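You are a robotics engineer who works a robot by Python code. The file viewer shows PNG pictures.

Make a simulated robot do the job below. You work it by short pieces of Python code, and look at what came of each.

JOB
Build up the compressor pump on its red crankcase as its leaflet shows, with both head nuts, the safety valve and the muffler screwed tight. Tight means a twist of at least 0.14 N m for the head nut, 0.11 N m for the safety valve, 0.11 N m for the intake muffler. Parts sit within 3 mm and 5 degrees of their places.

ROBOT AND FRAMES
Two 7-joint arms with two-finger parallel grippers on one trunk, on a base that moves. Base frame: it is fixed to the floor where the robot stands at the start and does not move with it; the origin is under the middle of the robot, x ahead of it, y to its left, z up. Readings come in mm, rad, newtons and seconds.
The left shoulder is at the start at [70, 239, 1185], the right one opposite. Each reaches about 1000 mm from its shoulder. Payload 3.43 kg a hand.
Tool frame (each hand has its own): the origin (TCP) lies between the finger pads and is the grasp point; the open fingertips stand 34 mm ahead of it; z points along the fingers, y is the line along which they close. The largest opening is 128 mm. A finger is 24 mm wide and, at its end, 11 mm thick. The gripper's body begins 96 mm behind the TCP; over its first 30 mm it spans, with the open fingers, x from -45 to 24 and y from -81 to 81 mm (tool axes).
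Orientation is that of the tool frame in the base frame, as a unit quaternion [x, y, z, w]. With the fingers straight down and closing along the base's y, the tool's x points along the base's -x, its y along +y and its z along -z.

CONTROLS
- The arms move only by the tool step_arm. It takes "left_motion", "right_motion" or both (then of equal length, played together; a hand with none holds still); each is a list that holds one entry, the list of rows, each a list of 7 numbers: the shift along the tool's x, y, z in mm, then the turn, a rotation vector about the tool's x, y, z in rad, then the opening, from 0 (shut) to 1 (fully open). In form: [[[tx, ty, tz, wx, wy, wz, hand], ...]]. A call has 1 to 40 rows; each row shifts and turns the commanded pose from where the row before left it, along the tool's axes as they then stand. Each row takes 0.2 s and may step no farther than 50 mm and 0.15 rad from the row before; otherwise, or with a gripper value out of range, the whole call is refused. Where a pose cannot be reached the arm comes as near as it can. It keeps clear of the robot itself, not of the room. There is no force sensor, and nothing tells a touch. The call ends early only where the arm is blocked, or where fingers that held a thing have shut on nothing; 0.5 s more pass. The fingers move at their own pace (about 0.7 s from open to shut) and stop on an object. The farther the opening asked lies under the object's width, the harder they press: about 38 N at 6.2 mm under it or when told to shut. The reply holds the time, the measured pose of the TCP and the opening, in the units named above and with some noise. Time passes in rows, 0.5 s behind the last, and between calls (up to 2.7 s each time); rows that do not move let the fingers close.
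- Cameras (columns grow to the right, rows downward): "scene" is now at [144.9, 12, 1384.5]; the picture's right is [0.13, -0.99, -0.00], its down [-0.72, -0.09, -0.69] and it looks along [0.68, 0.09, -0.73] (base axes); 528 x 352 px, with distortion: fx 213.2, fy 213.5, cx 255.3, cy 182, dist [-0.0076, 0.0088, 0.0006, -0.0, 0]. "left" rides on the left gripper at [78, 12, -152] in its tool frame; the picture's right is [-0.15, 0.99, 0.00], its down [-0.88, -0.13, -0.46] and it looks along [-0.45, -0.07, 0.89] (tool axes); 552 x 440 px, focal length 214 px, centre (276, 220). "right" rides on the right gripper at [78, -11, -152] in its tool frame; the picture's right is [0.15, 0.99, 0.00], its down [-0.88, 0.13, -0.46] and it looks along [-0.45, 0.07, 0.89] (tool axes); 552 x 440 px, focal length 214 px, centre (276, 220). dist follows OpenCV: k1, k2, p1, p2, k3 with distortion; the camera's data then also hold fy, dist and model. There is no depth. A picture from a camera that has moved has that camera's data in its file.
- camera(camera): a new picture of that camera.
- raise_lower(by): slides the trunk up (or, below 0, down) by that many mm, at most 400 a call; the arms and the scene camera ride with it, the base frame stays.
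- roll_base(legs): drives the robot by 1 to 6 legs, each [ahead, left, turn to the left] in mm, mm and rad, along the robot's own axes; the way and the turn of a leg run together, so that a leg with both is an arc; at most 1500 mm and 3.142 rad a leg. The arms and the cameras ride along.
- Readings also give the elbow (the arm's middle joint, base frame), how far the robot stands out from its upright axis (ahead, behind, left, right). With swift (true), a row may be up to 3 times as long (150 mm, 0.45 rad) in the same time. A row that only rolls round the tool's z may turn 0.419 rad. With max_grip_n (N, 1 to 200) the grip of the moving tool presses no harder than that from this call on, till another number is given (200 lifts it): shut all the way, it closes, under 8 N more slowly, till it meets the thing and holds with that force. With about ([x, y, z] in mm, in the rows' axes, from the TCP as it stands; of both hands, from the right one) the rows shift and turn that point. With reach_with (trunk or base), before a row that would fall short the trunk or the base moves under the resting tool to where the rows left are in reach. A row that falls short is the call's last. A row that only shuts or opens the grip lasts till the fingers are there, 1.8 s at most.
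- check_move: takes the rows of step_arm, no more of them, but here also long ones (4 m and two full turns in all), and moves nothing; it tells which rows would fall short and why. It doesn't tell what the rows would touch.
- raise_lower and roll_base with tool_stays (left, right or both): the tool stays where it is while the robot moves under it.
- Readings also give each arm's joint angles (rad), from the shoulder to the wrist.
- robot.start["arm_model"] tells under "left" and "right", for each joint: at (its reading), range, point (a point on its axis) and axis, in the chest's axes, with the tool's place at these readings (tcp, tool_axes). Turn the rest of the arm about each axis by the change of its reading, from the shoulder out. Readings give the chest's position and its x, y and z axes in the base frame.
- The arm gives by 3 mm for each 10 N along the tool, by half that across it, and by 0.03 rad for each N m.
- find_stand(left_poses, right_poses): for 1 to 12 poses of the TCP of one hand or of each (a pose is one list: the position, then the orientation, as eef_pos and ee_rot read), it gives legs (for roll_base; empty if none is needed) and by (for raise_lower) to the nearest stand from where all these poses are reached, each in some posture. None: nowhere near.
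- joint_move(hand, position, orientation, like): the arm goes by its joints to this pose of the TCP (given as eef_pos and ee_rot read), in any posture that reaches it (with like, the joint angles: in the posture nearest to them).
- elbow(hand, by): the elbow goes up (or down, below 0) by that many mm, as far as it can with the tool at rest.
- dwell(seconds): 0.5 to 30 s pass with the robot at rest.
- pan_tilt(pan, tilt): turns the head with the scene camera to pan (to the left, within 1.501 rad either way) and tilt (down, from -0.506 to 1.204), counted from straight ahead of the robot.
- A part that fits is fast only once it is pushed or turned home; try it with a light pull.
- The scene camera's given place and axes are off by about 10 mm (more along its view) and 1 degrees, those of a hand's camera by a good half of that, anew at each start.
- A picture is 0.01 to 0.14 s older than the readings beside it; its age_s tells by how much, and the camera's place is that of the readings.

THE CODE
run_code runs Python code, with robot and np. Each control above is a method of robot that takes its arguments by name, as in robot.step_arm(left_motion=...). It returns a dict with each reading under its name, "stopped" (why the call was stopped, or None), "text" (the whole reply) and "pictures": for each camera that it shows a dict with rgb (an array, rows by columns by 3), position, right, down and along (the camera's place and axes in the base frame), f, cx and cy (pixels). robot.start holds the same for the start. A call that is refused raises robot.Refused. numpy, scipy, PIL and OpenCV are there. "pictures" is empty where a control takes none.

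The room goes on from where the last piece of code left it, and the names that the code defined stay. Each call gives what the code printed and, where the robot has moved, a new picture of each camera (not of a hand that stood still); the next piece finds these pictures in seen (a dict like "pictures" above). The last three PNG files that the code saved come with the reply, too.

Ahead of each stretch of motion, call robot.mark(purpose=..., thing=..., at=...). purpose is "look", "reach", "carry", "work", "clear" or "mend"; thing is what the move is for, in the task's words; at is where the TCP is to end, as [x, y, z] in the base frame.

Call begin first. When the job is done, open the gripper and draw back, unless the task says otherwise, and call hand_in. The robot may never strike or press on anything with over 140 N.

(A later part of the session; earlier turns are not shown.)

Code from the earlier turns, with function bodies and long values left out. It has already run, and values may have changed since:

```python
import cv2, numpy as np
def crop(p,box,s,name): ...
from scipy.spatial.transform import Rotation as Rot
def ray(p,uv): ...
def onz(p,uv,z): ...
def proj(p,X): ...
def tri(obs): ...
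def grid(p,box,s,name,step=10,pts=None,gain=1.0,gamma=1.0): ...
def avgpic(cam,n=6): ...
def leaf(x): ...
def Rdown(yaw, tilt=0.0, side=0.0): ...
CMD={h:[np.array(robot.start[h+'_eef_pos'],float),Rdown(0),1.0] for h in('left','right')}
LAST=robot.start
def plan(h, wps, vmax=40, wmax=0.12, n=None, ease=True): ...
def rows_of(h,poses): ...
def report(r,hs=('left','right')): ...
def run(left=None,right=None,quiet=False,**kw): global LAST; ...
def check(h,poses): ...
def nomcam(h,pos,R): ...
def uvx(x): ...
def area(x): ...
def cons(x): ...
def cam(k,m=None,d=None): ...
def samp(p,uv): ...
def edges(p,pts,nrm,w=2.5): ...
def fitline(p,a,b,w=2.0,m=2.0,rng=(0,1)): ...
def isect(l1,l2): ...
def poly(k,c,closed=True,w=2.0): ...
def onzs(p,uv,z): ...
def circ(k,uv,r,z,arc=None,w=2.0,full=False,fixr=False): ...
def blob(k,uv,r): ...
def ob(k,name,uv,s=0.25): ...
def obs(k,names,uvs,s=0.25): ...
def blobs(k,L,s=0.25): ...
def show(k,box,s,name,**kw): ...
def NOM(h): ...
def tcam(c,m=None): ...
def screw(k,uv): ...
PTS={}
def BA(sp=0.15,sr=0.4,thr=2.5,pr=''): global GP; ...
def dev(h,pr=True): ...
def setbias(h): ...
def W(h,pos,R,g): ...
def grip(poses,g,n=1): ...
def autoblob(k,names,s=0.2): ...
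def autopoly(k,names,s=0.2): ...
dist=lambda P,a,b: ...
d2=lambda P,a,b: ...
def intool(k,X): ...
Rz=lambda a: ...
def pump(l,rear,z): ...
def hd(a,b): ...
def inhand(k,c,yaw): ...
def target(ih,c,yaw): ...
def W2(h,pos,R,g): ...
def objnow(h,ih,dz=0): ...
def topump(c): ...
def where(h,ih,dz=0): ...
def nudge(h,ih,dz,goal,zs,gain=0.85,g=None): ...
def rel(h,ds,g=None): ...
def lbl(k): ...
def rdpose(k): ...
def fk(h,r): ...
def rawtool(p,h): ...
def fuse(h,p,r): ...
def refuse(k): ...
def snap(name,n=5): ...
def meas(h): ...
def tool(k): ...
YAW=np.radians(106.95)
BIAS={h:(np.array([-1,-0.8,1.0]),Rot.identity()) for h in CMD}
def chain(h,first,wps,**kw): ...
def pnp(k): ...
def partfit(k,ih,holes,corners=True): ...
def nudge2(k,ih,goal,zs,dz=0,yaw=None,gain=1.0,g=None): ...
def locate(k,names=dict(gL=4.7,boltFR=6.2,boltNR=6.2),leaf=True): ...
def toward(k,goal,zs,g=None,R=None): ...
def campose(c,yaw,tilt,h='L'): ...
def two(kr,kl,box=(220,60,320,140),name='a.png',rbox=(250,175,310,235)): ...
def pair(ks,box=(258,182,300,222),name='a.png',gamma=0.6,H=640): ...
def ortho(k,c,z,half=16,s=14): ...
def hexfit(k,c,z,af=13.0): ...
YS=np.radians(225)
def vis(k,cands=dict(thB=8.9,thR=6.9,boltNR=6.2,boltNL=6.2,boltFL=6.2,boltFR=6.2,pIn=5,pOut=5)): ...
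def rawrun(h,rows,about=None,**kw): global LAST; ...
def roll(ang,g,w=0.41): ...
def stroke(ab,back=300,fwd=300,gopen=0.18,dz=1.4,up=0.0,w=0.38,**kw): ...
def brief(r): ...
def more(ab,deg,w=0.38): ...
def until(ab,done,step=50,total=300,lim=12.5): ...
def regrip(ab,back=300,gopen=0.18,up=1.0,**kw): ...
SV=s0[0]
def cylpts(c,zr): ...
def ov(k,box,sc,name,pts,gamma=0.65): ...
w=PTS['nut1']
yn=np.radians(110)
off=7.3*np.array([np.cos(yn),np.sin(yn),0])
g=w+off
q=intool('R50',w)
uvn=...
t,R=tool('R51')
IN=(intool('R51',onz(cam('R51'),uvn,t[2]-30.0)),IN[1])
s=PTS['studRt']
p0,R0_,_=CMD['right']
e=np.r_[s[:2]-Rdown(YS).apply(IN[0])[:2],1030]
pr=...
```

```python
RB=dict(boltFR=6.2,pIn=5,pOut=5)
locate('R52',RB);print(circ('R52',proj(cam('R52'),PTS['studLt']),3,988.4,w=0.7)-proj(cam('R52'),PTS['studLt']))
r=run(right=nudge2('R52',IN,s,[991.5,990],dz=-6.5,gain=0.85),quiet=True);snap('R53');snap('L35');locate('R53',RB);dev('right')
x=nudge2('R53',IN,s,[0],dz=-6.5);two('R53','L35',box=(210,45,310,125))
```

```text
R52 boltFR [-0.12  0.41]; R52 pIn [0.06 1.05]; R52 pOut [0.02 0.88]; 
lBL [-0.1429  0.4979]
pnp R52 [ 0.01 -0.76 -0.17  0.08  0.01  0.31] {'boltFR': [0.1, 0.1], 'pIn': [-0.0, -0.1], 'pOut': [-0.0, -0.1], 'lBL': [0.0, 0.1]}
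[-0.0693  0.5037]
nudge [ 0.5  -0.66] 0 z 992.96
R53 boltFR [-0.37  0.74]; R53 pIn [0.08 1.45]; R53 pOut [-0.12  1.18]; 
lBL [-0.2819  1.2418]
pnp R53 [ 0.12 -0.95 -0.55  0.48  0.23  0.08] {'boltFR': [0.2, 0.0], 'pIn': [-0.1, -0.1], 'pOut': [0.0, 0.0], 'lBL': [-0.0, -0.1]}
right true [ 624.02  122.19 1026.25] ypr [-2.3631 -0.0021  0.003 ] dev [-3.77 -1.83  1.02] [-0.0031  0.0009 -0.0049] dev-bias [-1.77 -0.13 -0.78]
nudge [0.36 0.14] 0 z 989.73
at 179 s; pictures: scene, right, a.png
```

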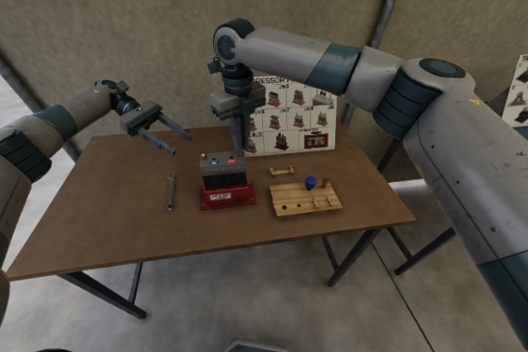

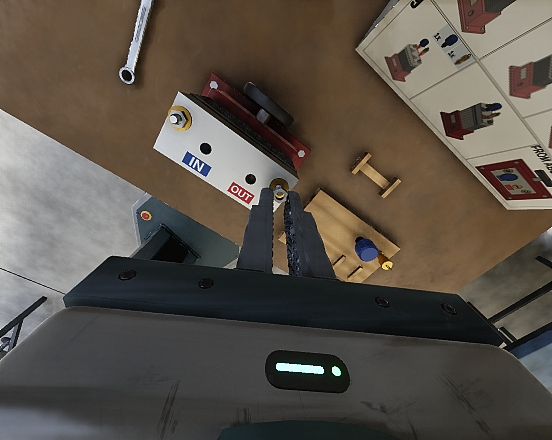

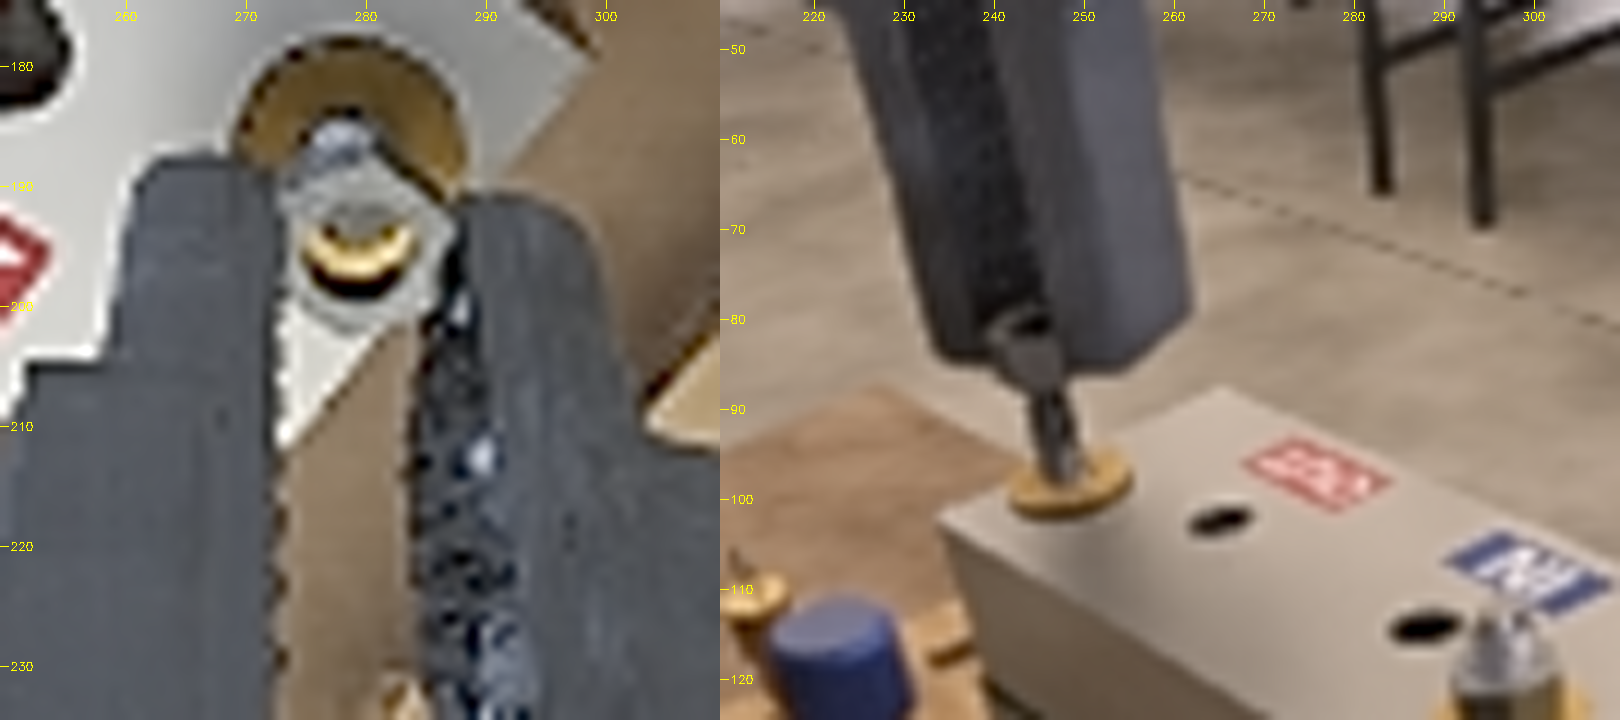

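```python
robot.mark(purpose='work',thing='second head nut',at=[s[0],s[1],1012])
r=run(right=nudge2('R53',IN,s,[988.5,986.5,983.5,980.5,977.8],dz=-6.5,gain=0.8),quiet=True);snap('R54');snap('L36');locate('R54',RB);dev('right')
x=nudge2('R54',IN,s,[0],dz=-6.5);two('R54','L36',box=(210,45,310,125))
```

```text
nudge [0.29 0.11] 0 z 989.73
R54 boltFR [-0.39  0.45]; R54 pIn [0.14 1.  ]; R54 pOut [-0.04  0.81]; 
lBL [-0.0841  1.1128]
pnp R54 [ 0.05 -0.59 -0.5   0.41  0.24 -0.11] {'boltFR': [0.3, 0.1], 'pIn': [-0.0, -0.1], 'pOut': [-0.0, -0.0], 'lBL': [-0.2, -0.2]}
right true [ 625.06  122.62 1017.04] ypr [-2.3636 -0.0012  0.0023] dev [-3.02 -1.51  3.73] [-0.002   0.0007 -0.0054] dev-bias [-1.02  0.19  1.93]
nudge [-0.42 -0.09] 0 z 980.65
at 180 s; pictures: scene, right, a.png
```

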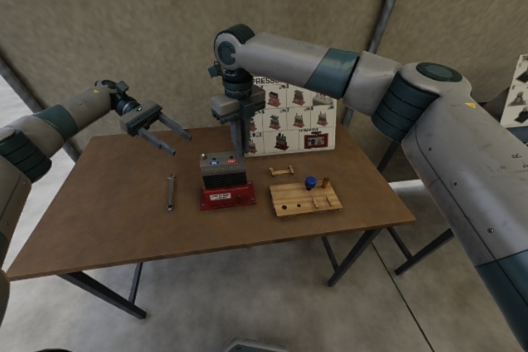

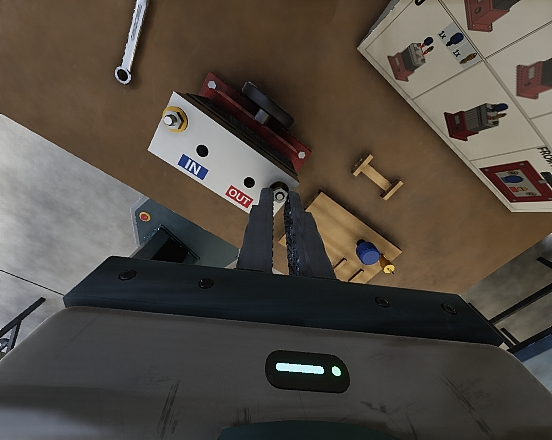

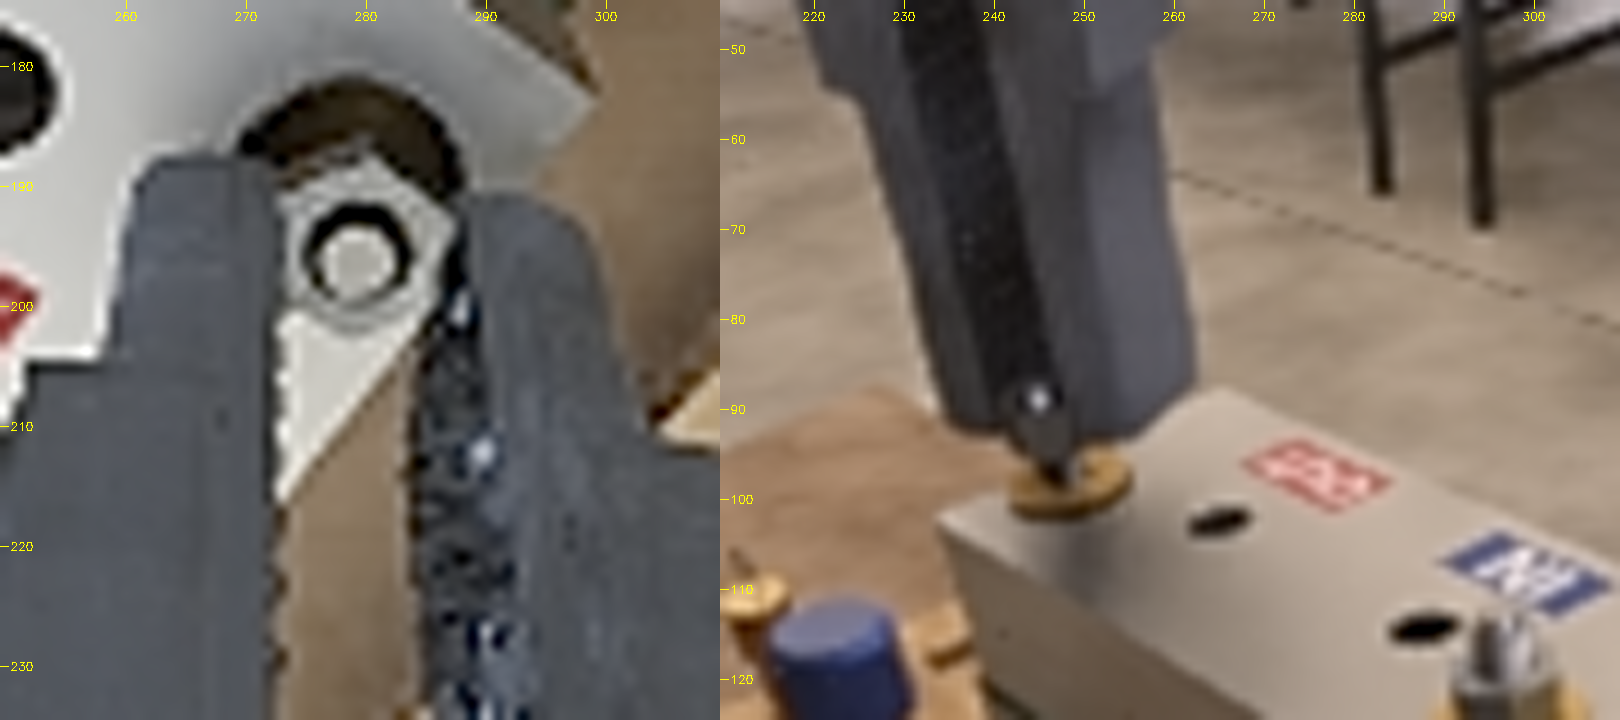

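```python
AB=[IN[0][0],IN[0][1],0]
r=more(AB,300,0.33);snap('R55');snap('L37')
if r['right_opening']<12.5 and not r['stopped']:
    rows=[[0,0,0,0,0,0,0.18],[AB[0],AB[1],-0.8,0,0,-0.14,0.18]]+roll(-np.radians(300)+0.14,0.18)+[[0,0,0,0,0,0,0]]
    r=rawrun('right',rows);brief(r);snap('R56');snap('L38');pair(['R54','R55','R56'],box=(260,180,300,220),H=480);pair(['L36','L38'],box=(225,72,270,112),name='b.png')
```

```text
Traceback (most recent call last):
  File "code91", line 3, in <module>
    r=more(AB,300,0.33);snap('R55');snap('L37')
  File "code81", line 8, in more
    r=rawrun('right',roll(np.radians(deg),0,w),about=ab);brief(r);return r
  File "code79", line 5, in rawrun
    r=robot.step_arm(**{h+'_motion':[[[float(x) for x in row] for row in rows]]},**kw);LAST=r
Refused: row 1 steps farther than a row can; nothing moved
at 180 s; pictures: scene
```

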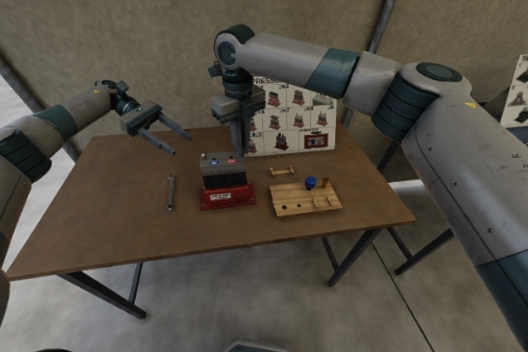

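```python
try: r=more(AB,300,0.265)
except robot.Refused as e:
    print(e);r=more(AB,300,0.147)
snap('R55');snap('L37')
if r['right_opening']<12.5 and not r['stopped']:
    rows=[[0,0,0,0,0,0,0.18],[AB[0],AB[1],-0.8,0,0,-0.14,0.18]]+roll(-np.radians(300)+0.14,0.18)+[[0,0,0,0,0,0,0]]
    r=rawrun('right',rows);brief(r);snap('R56');snap('L38');pair(['R54','R55','R56'],box=(260,180,300,220),H=480);pair(['L36','L38'],box=(225,72,270,112),name='b.png')
```

```text
t 184.5 z 1015.92 dev [-2.8 -1.7  2.6] rot [-0.   3.  -2.2] open 12.1 q7 2.571
t 188.9 z 1015.22 dev [-1.6 -0.7  1.1] rot [1.7 4.5 3.2] open 12.1 q7 -2.656
at 189 s; pictures: scene, right, a.png, b.png
```

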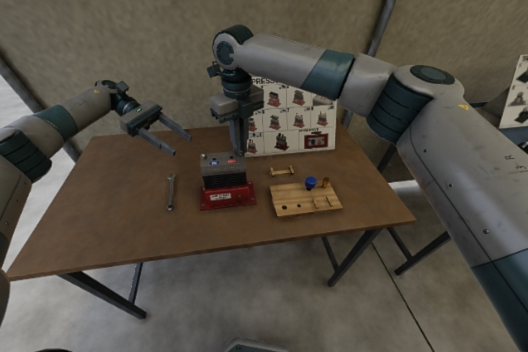

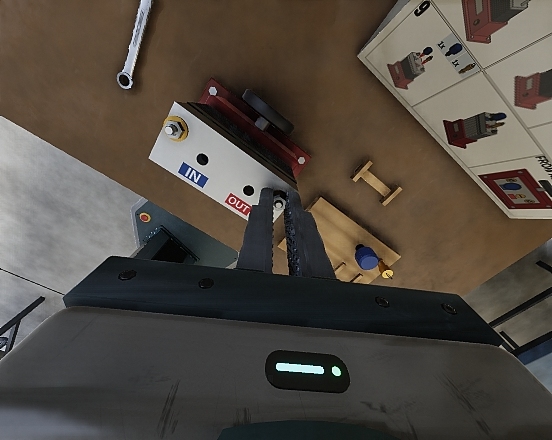

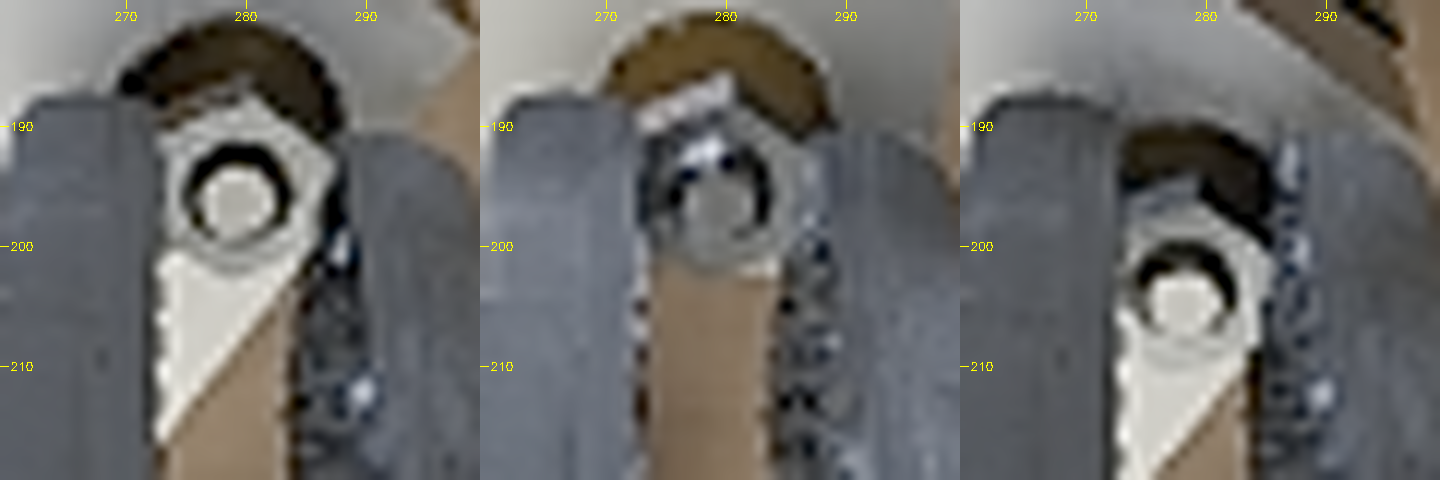

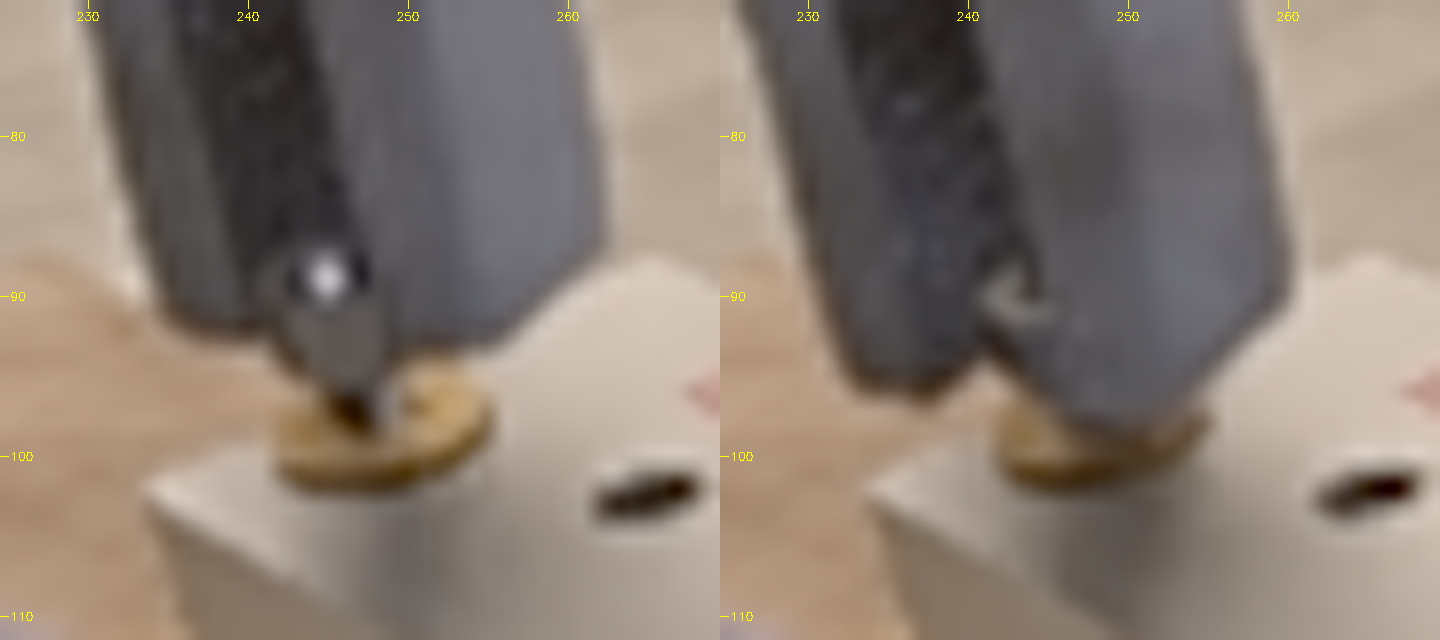

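```python
AB=[-0.6,0,0]
r=rawrun('right',[[0,0,1.05,0,0,0.14,0]]+roll(np.radians(300)-0.14,0,0.38),about=AB);brief(r)
ok=lambda:LAST['right_opening']<12.45 and not LAST['stopped']
for i in range(2):
    if ok(): stroke(AB,dz=1.05)
snap('R57')
if ok():
    stroke(AB,fwd=215,up=0.8,dz=0.8);done=until(AB,215,step=50,total=318,lim=12.45);print(done)
snap('R58');snap('L39');two('R58','L39',box=(210,45,310,125))
```

```text
t 192.5 z 1014.92 dev [-2.2  0.   1.9] rot [-0.1  4.2 -4.3] open 12.1 q7 2.578
t 200.0 z 1013.25 dev [-2.  -1.6  1.2] rot [-3.3 -1.  -8.3] open 12.1 q7 2.59
t 207.4 z 1012.43 dev [-2.5 -1.   1.5] rot [-2.2  0.2 -7.2] open 12.1 q7 2.588
t 214.3 z 1012.21 dev [-1.  -0.9  1.3] rot [ 2.9 -1.8 -9.8] open 12.1 q7 1.112
t 215.4 z 1012.08 dev [-1.1 -1.2  1.1] rot [-1.4  3.5  7.4] open 12.2 q7 1.96
t 216.6 z 1012.49 dev [-2.3 -1.3  1.5] rot [ 5.   1.3 -2.9] open 13.1 q7 2.847
315
at 217 s; pictures: scene, right, a.png
```

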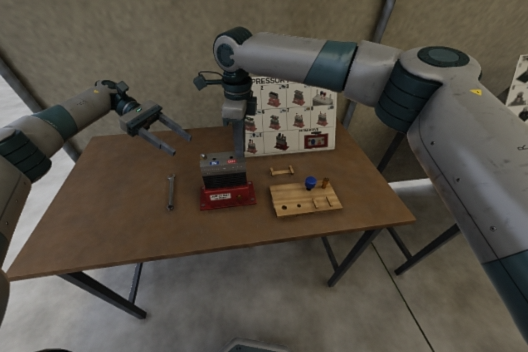

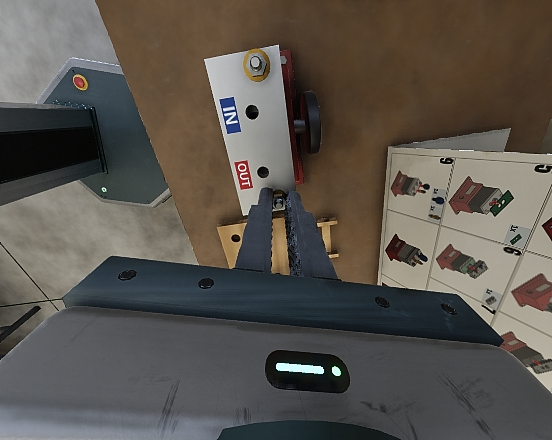

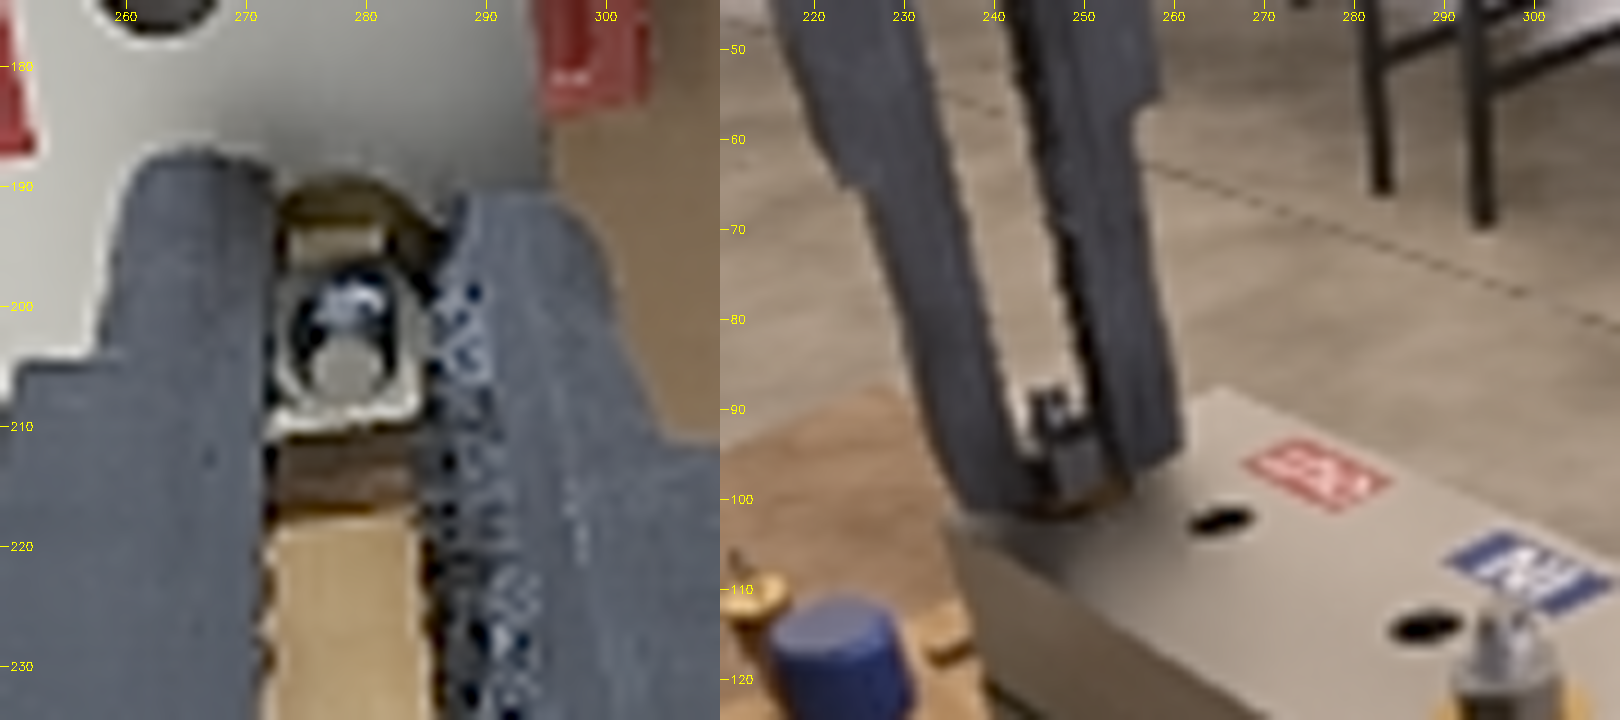

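```python
o=[(cam(k),circ(k,proj(cam(k),SV),9.3,855,w=1.2)) for k in('R18','R19','R14','R36','R50')];print(tri(o))
p0,R0_,_=CMD['right'];g=SV;yn=YAW
BIAS['right']=(np.array([-2.3,-1.2,1.6]),Rot.from_rotvec([-0.0005,0.002,-0.002]))
robot.mark(purpose='clear',thing='second head nut',at=(p0+[0,0,28]).tolist())
run(right=[(p0,R0_,0.2)],quiet=True)
robot.mark(purpose='reach',thing='safety valve',at=[g[0],g[1],874])
pr=plan('right',[(p0+[0,0,30],Rz(0.25)*R0_,0.2),W('right',[655,-20,1030],Rdown(0.0),0.22),W('right',[g[0],g[1]+8,965],Rdown(yn-0.55),0.24),W('right',[g[0],g[1],905],Rdown(yn),0.24)],vmax=22,wmax=0.138)
r=run(right=pr);snap('R59');snap('L40');dev('right')
o=circ('R59',proj(cam('R59'),SV),9.3,855,w=1.5,full=True,arc=[(0,180)]);print(o,tool('R59')[0])
two('R59','L40',box=(225,65,335,150),rbox=(250,165,310,225))
```

```text
(array([ 682.3505, -155.4005,  854.4789]), [array([ 0.27, -0.31]), array([-0.29,  0.44]), array([ 0.13, -0.02]), array([-0.24, -0.01]), array([ 0.06, -0.01])])
right pos [ 682.  -156.5  904.2] err [-2.5 -2.3  0.8] roterr [ 0.     0.006 -0.004] open 31.4 q [1.524, 0.501, -1.599, 1.473, 1.534, -1.515, -0.888]
t 223.4 stopped None chest [6.7, 2.4, 1182.4]
right true [ 682.46 -155.83  905.21] ypr [ 1.864  -0.0008  0.0038] dev [-2.05 -1.62  1.81] [-0.0009  0.0059 -0.0047] dev-bias [ 0.25 -0.42  0.21]
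(array([277.3035, 195.1981]), array([ 682.9315, -155.5   ,  855.    ]), np.float64(9.768523692461047), np.float64(0.11515062652047359)) [ 682.4562 -155.83    905.2115]
at 223 s; pictures: scene, right, a.png
```

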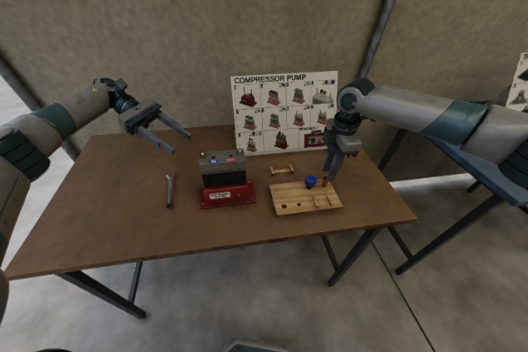

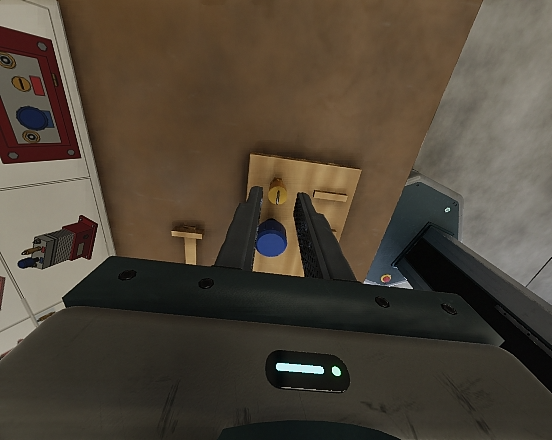

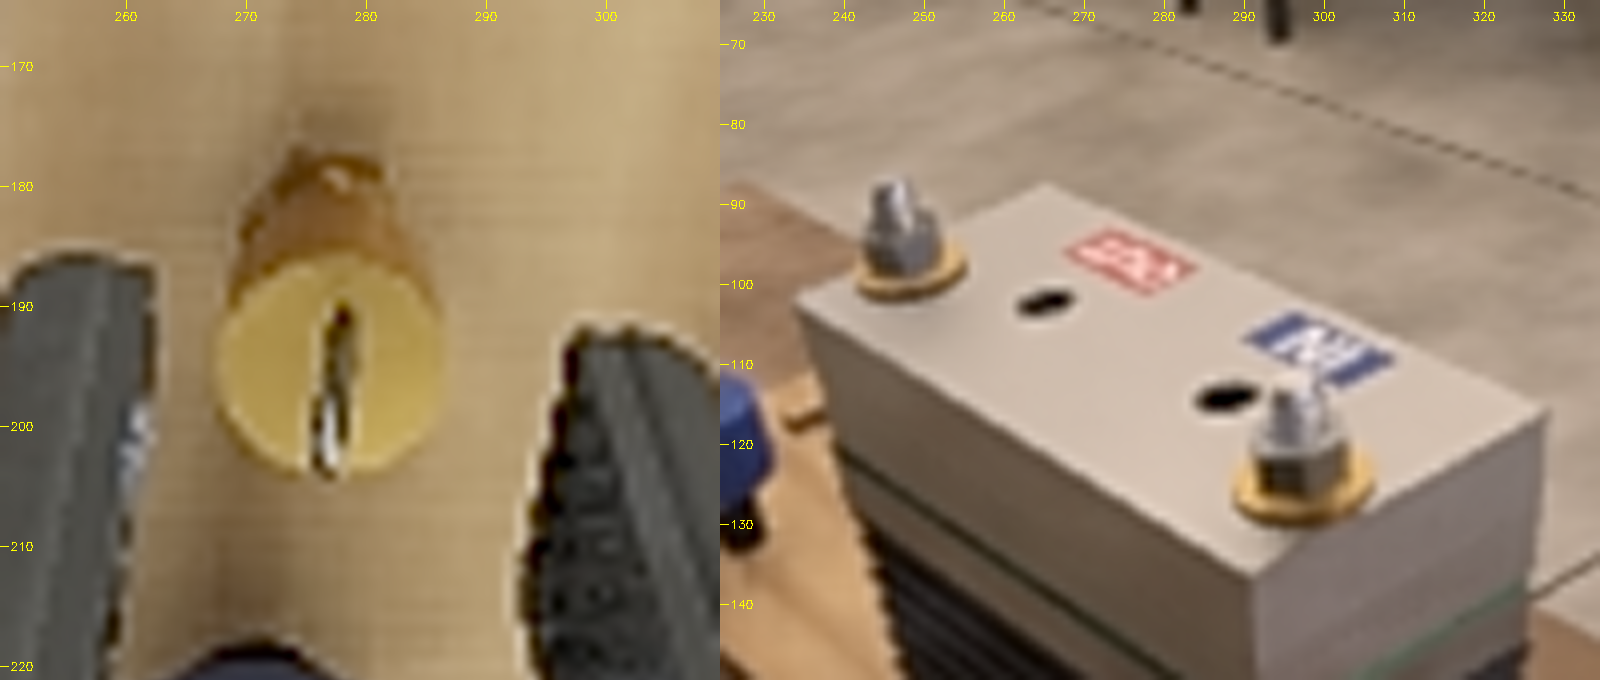

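```python
g=onz(cam('R59'),(277.3,195.0),854.6)
r=run(right=grip(toward('R59',g,[890,878,872.5]),0));snap('R60');dev('right');t,R=tool('R60')
o=circ('R60',proj(cam('R60'),g),9.5,854.6,w=1.5,full=True,arc=[(20,75),(105,160),(205,335)]);uvs=o[0];IS=(intool('R60',o[1]),R.inv()*Rz(YAW));print(o,IS[0],t)
grid(R60,(250,175,310,235),12,'a.png',gamma=0.7,pts=uvs)
```

```text
toward [0.5  0.27] 905.21
right pos [ 681.3 -156.2  871.9] err [-3.7 -2.3  1.2] roterr [ 0.002 -0.002 -0.007] open 18.9 q [1.477, 0.503, -1.611, 1.473, 1.489, -1.471, -0.885]
t 224.8 stopped None chest [6.6, 2.4, 1182.4]
right true [ 681.33 -155.83  872.27] ypr [ 1.8615  0.0005 -0.0048] dev [-3.68 -1.89  1.58] [ 0.0004 -0.0028 -0.0071] dev-bias [-1.38 -0.69 -0.02]
(array([278.5645, 208.3932]), array([ 681.2443, -155.3165,  854.6   ]), np.float64(9.854359350198491), np.float64(0.12432191909167045)) [-0.5243  0.0208 17.6689] [ 681.3302 -155.8287  872.269 ]
at 225 s; pictures: scene, right, a.png
```

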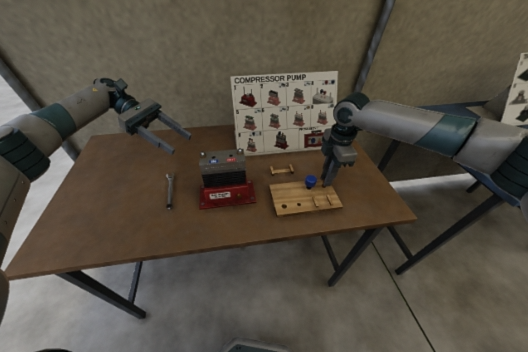

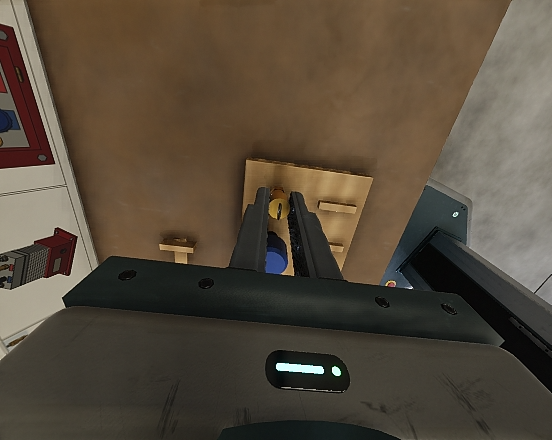

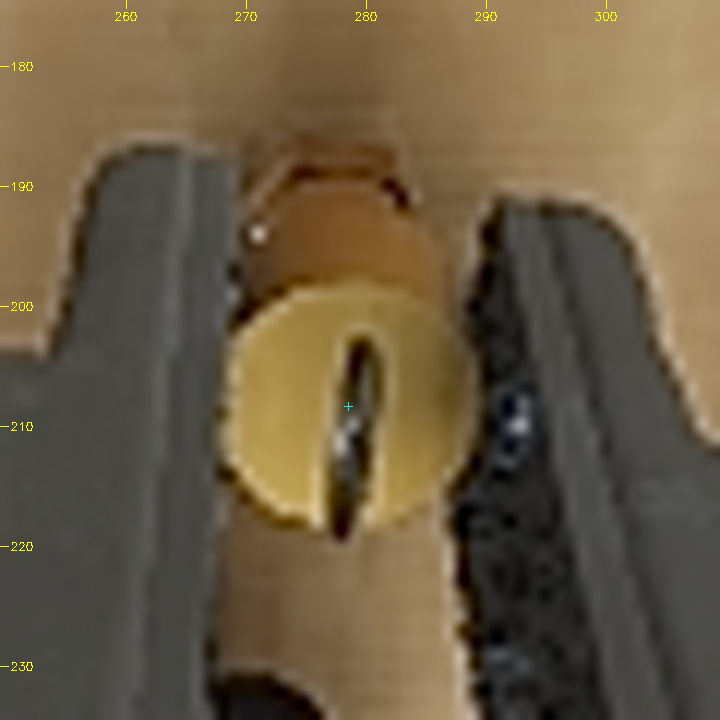

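```python
s=PTS['pOut'];p0,R0_,_=CMD['right'];e=np.r_[s[:2]-Rdown(YS).apply(IS[0])[:2],1050]
pr=chain('right',[(p0+[0.5,0,6],R0_,0),(p0+[0.8,0,20],R0_,0)],[(p0+[0,3,85],Rz(0.25)*R0_,0),W('right',pump(-200,-15,1050),Rdown(2.9),0),W('right',e+[5,-30,28],Rdown(YS-0.35),0),W('right',e+[0,0,16],Rdown(YS-0.02),0),W('right',e,Rdown(YS),0)],vmax=30)
c=check('right',pr)
robot.mark(purpose='carry',thing='safety valve',at=(e-[0,0,15]).tolist())
r=run(right=pr);snap('R61');snap('L41');vis('R61');two('R61','L41',box=(215,35,325,125))
```

```text
right 22 every row is in reach
right pos [ 611.4  152.1 1049. ] err [-3.7 -2.   0.6] roterr [-0.     0.002 -0.01 ] open 18.8 q [1.698, -0.101, -1.461, 1.196, 1.651, -1.705, -2.609]
t 229.8 stopped None chest [4.4, 2.5, 1183.3]
at 230 s; pictures: scene, right, b.png, a.png
```

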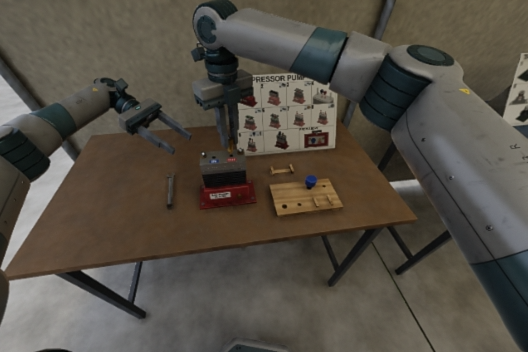

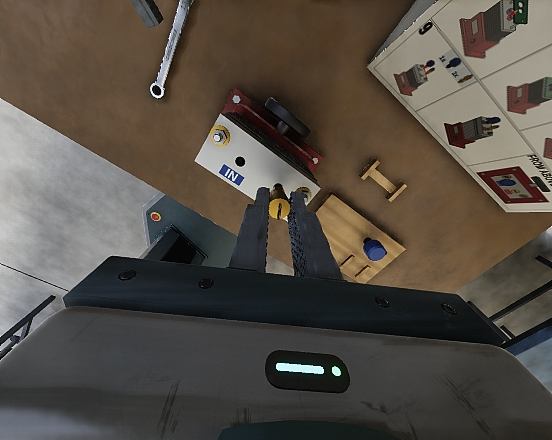

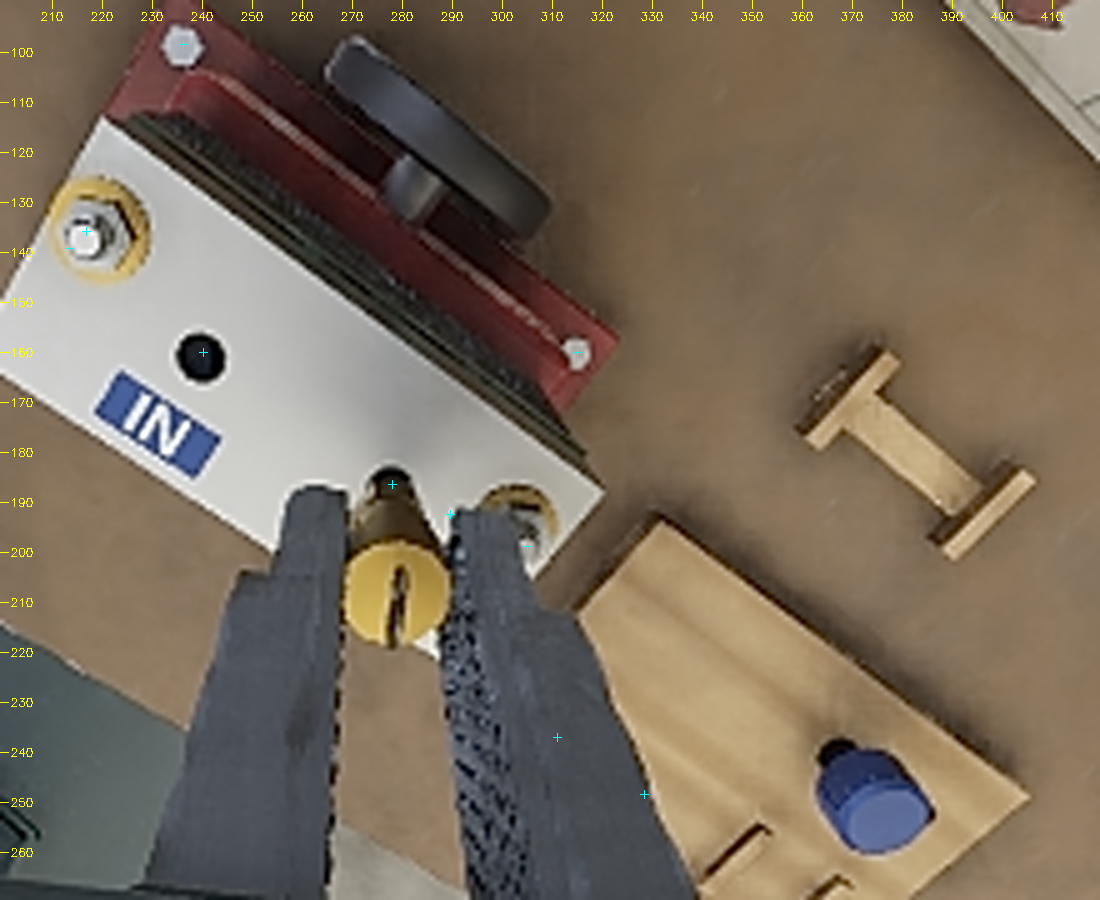

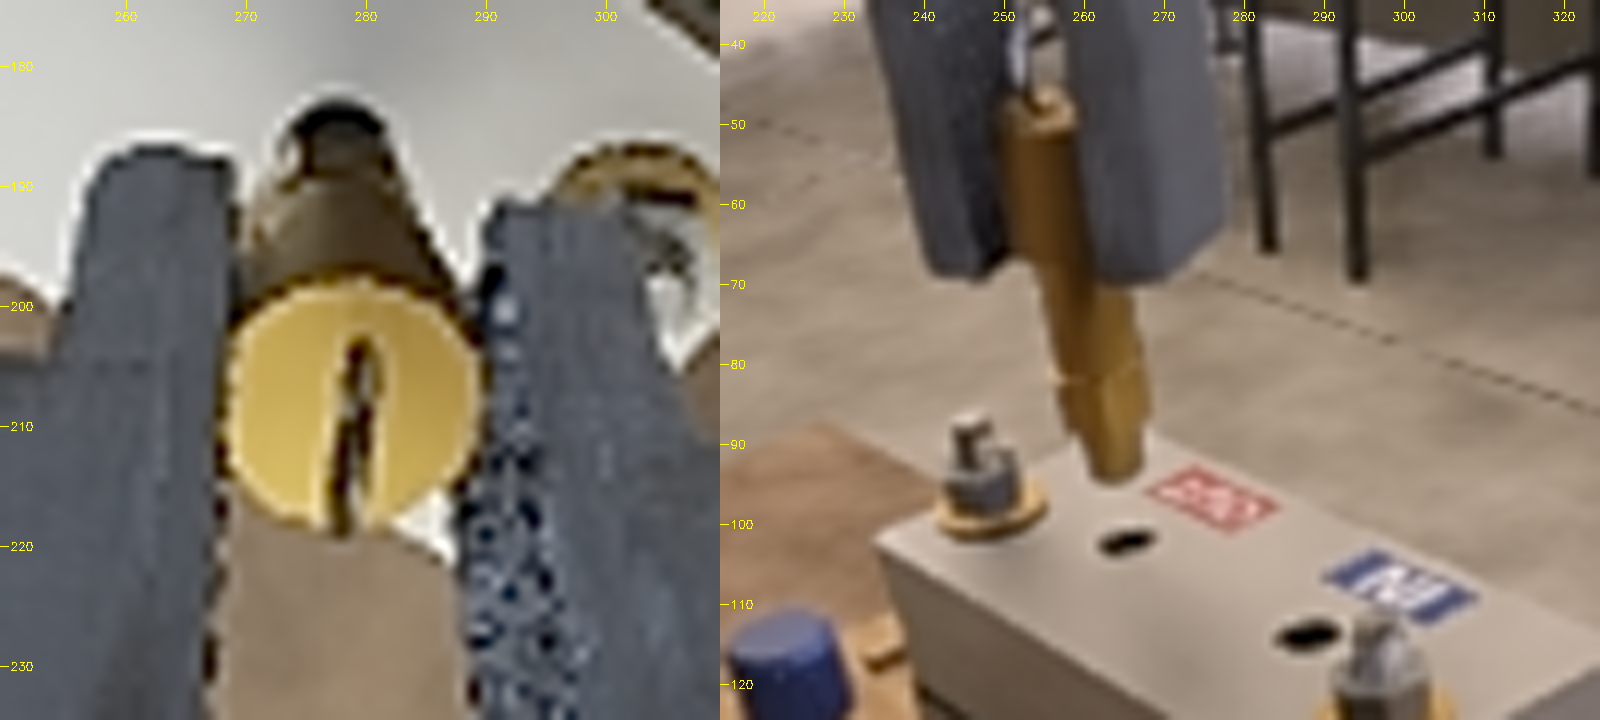

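```python
RO=dict(boltFL=6.2,pIn=5)
def locL(k,holes=('pIn','pOut')):
    uv=proj(cam(k),[PTS[n] for n in('pFR','pFL','pNL')]);u=poly(k,uv,False);ob(k,'pFL',u[0],0.3)
    for n in holes: ob(k,n,blob(k,proj(cam(k),PTS[n]),4.6),0.2)
    pnp(k)
def stemoff(k,port,z0,z1,r):
    # sideways offset (mm) of a vertical stem from the port's axis, seen by the left camera
    p=cam(k);v=port-p['position'];n=np.array([-v[1],v[0],0]);n/=np.linalg.norm(n);out=[]
    for z in np.linspace(z0,z1,5):
        c=np.r_[port[:2],z];a=proj(p,[c-r*n,c+r*n]);d=a[1]-a[0];L=np.linalg.norm(d);e,_=edges(p,a,np.array([d/L,d/L]),1.6)
        out.append([((e.mean(0)-proj(p,c))@d/L)*2*r/L,np.linalg.norm(e[1]-e[0])*2*r/L])
    print('side dir',n[:2].round(2),'offset/width',np.array(out).round(2).tolist());return n,np.median(out,0)[0]
locate('R61',RO);print(circ('R61',proj(cam('R61'),s),5,973.1,arc=[(235,305)],fixr=True,w=0.8,full=True)[1]-s)
t,R=tool('R61');print(circ('R61',uvs,9.7,t[2]-17.67,w=1.2,arc=[(20,75),(105,160),(205,335)])-uvs)
x=nudge2('R61',IS,s,[0],dz=-48.3);locL('L41');stemoff('L41',s,985,990,5);stemoff('L41',s,1000,1007,7)
```

```text
R61 boltFL [-0.31  0.38]; R61 pIn [-0.39  1.17]; 
lBL [-0.4382  0.996 ]
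pnp R61 [ 0.33 -0.88 -0.18  0.29  0.42 -0.04] {'boltFL': [0.0, 0.3], 'pIn': [0.0, -0.2], 'lBL': [0.1, -0.2]}
[ 0.0991  0.2543 -0.02  ]
[-0.0047 -0.0366]
nudge [0.2  0.58] 0 z 982.93
pnp L41 [ 0.03  0.77  0.13 -0.29 -0.09 -0.04] {'pFL': [0.5, 0.5], 'pIn': [-0.1, 0.0], 'pOut': [-0.1, -0.1]}
side dir [ 0.97 -0.23] offset/width [[-0.65, 9.18], [-0.73, 9.25], [-0.68, 9.57], [-0.63, 9.97], [-0.68, 10.17]]
side dir [ 0.97 -0.23] offset/width [[-0.88, 13.63], [-0.86, 13.91], [-0.48, 13.66], [-0.4, 13.44], [-0.55, 13.69]]
at 230 s; pictures: none, as the robot has not moved
```

```python
r=run(right=rel('right',[(0.55,0.45,-5),(0.55,0.45,-8)]),quiet=True);snap('R62');snap('L42');locate('R62',RO);dev('right')
x=nudge2('R62',IS,s,[0],dz=-48.3);locL('L42',('pIn',));stemoff('L42',s,977,982,5);stemoff('L42',s,992,999,7)
two('R62','L42',box=(230,60,310,120))
```

```text
R62 boltFL [0.16 0.18]; R62 pIn [0.62 0.99]; 
lBL [0.6838 0.7803]
pnp R62 [-0.5  -0.82  0.1   0.08 -0.1  -0.29] {'boltFL': [0.2, 0.3], 'pIn': [-0.1, -0.2], 'lBL': [-0.3, -0.2]}
right true [ 613.05  152.58 1042.42] ypr [-2.3647 -0.0009  0.0008] dev [-2.63 -2.    2.02] [-0.0017  0.0021 -0.0105] dev-bias [-0.33 -0.8   0.42]
nudge [-0.35 -0.28] 0 z 975.98
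pnp L42 [ 0.21  0.73  0.19 -0.34  0.08  0.03] {'pFL': [0.3, 0.5], 'pIn': [-0.1, -0.1]}
side dir [ 0.97 -0.23] offset/width [[-0.79, 9.09], [-0.73, 9.05], [-1.41, 11.01], [-0.43, 9.2], [-0.53, 9.35]]
side dir [ 0.97 -0.23] offset/width [[-0.13, 14.28], [-0.24, 13.94], [-0.26, 13.72], [-0.43, 13.77], [-0.41, 13.67]]
at 230 s; pictures: scene, right, a.png
```

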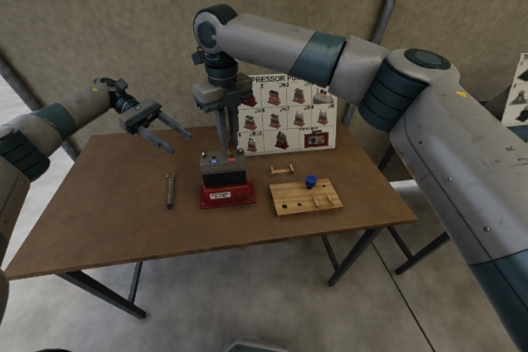

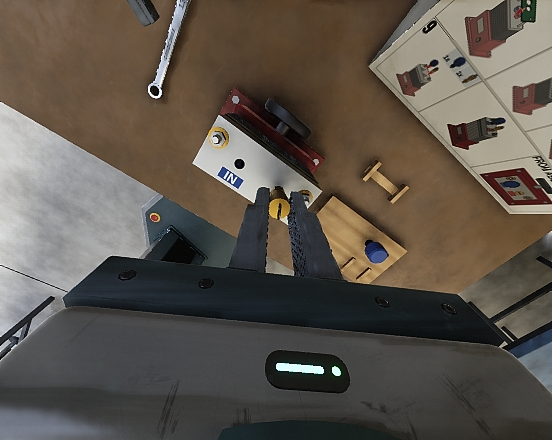

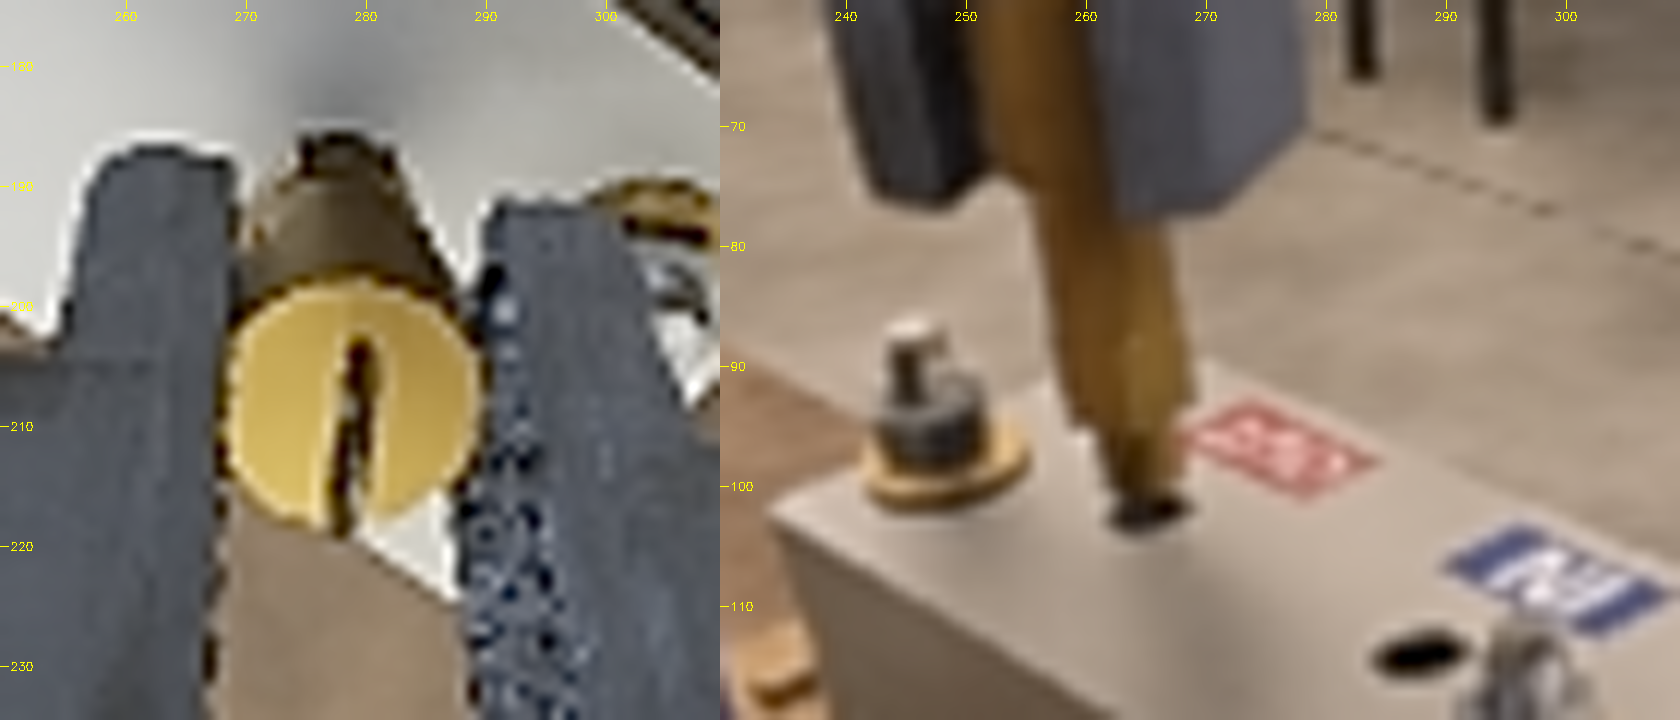

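```python
robot.mark(purpose='work',thing='safety valve',at=[s[0],s[1],1030])
r=run(right=rel('right',[(0,-0.2,-2),(0,-0.2,-4),(0,-0.2,-6.5),(0,-0.2,-9)]),quiet=True);snap('R63');snap('L43');locate('R63',RO);dev('right')
x=nudge2('R63',IS,s,[0],dz=-48.3);two('R63','L43',box=(230,60,310,120))
```

```text
R63 boltFL [-0.24 -0.46]; R63 pIn [-0.17  0.1 ]; 
lBL [0.4431 0.1468]
pnp R63 [ 0.06 -0.17  0.4  -0.22  0.13 -0.35] {'boltFL': [0.2, 0.3], 'pIn': [0.0, -0.1], 'lBL': [-0.3, -0.3]}
right true [ 612.74  152.85 1034.58] ypr [-2.3651 -0.0015  0.0025] dev [-2.94 -1.52  3.18] [-0.0033  0.0014 -0.011 ] dev-bias [-0.64 -0.32  1.58]
nudge [-0.11  0.55] 0 z 968.2
at 232 s; pictures: scene, right, a.png
```

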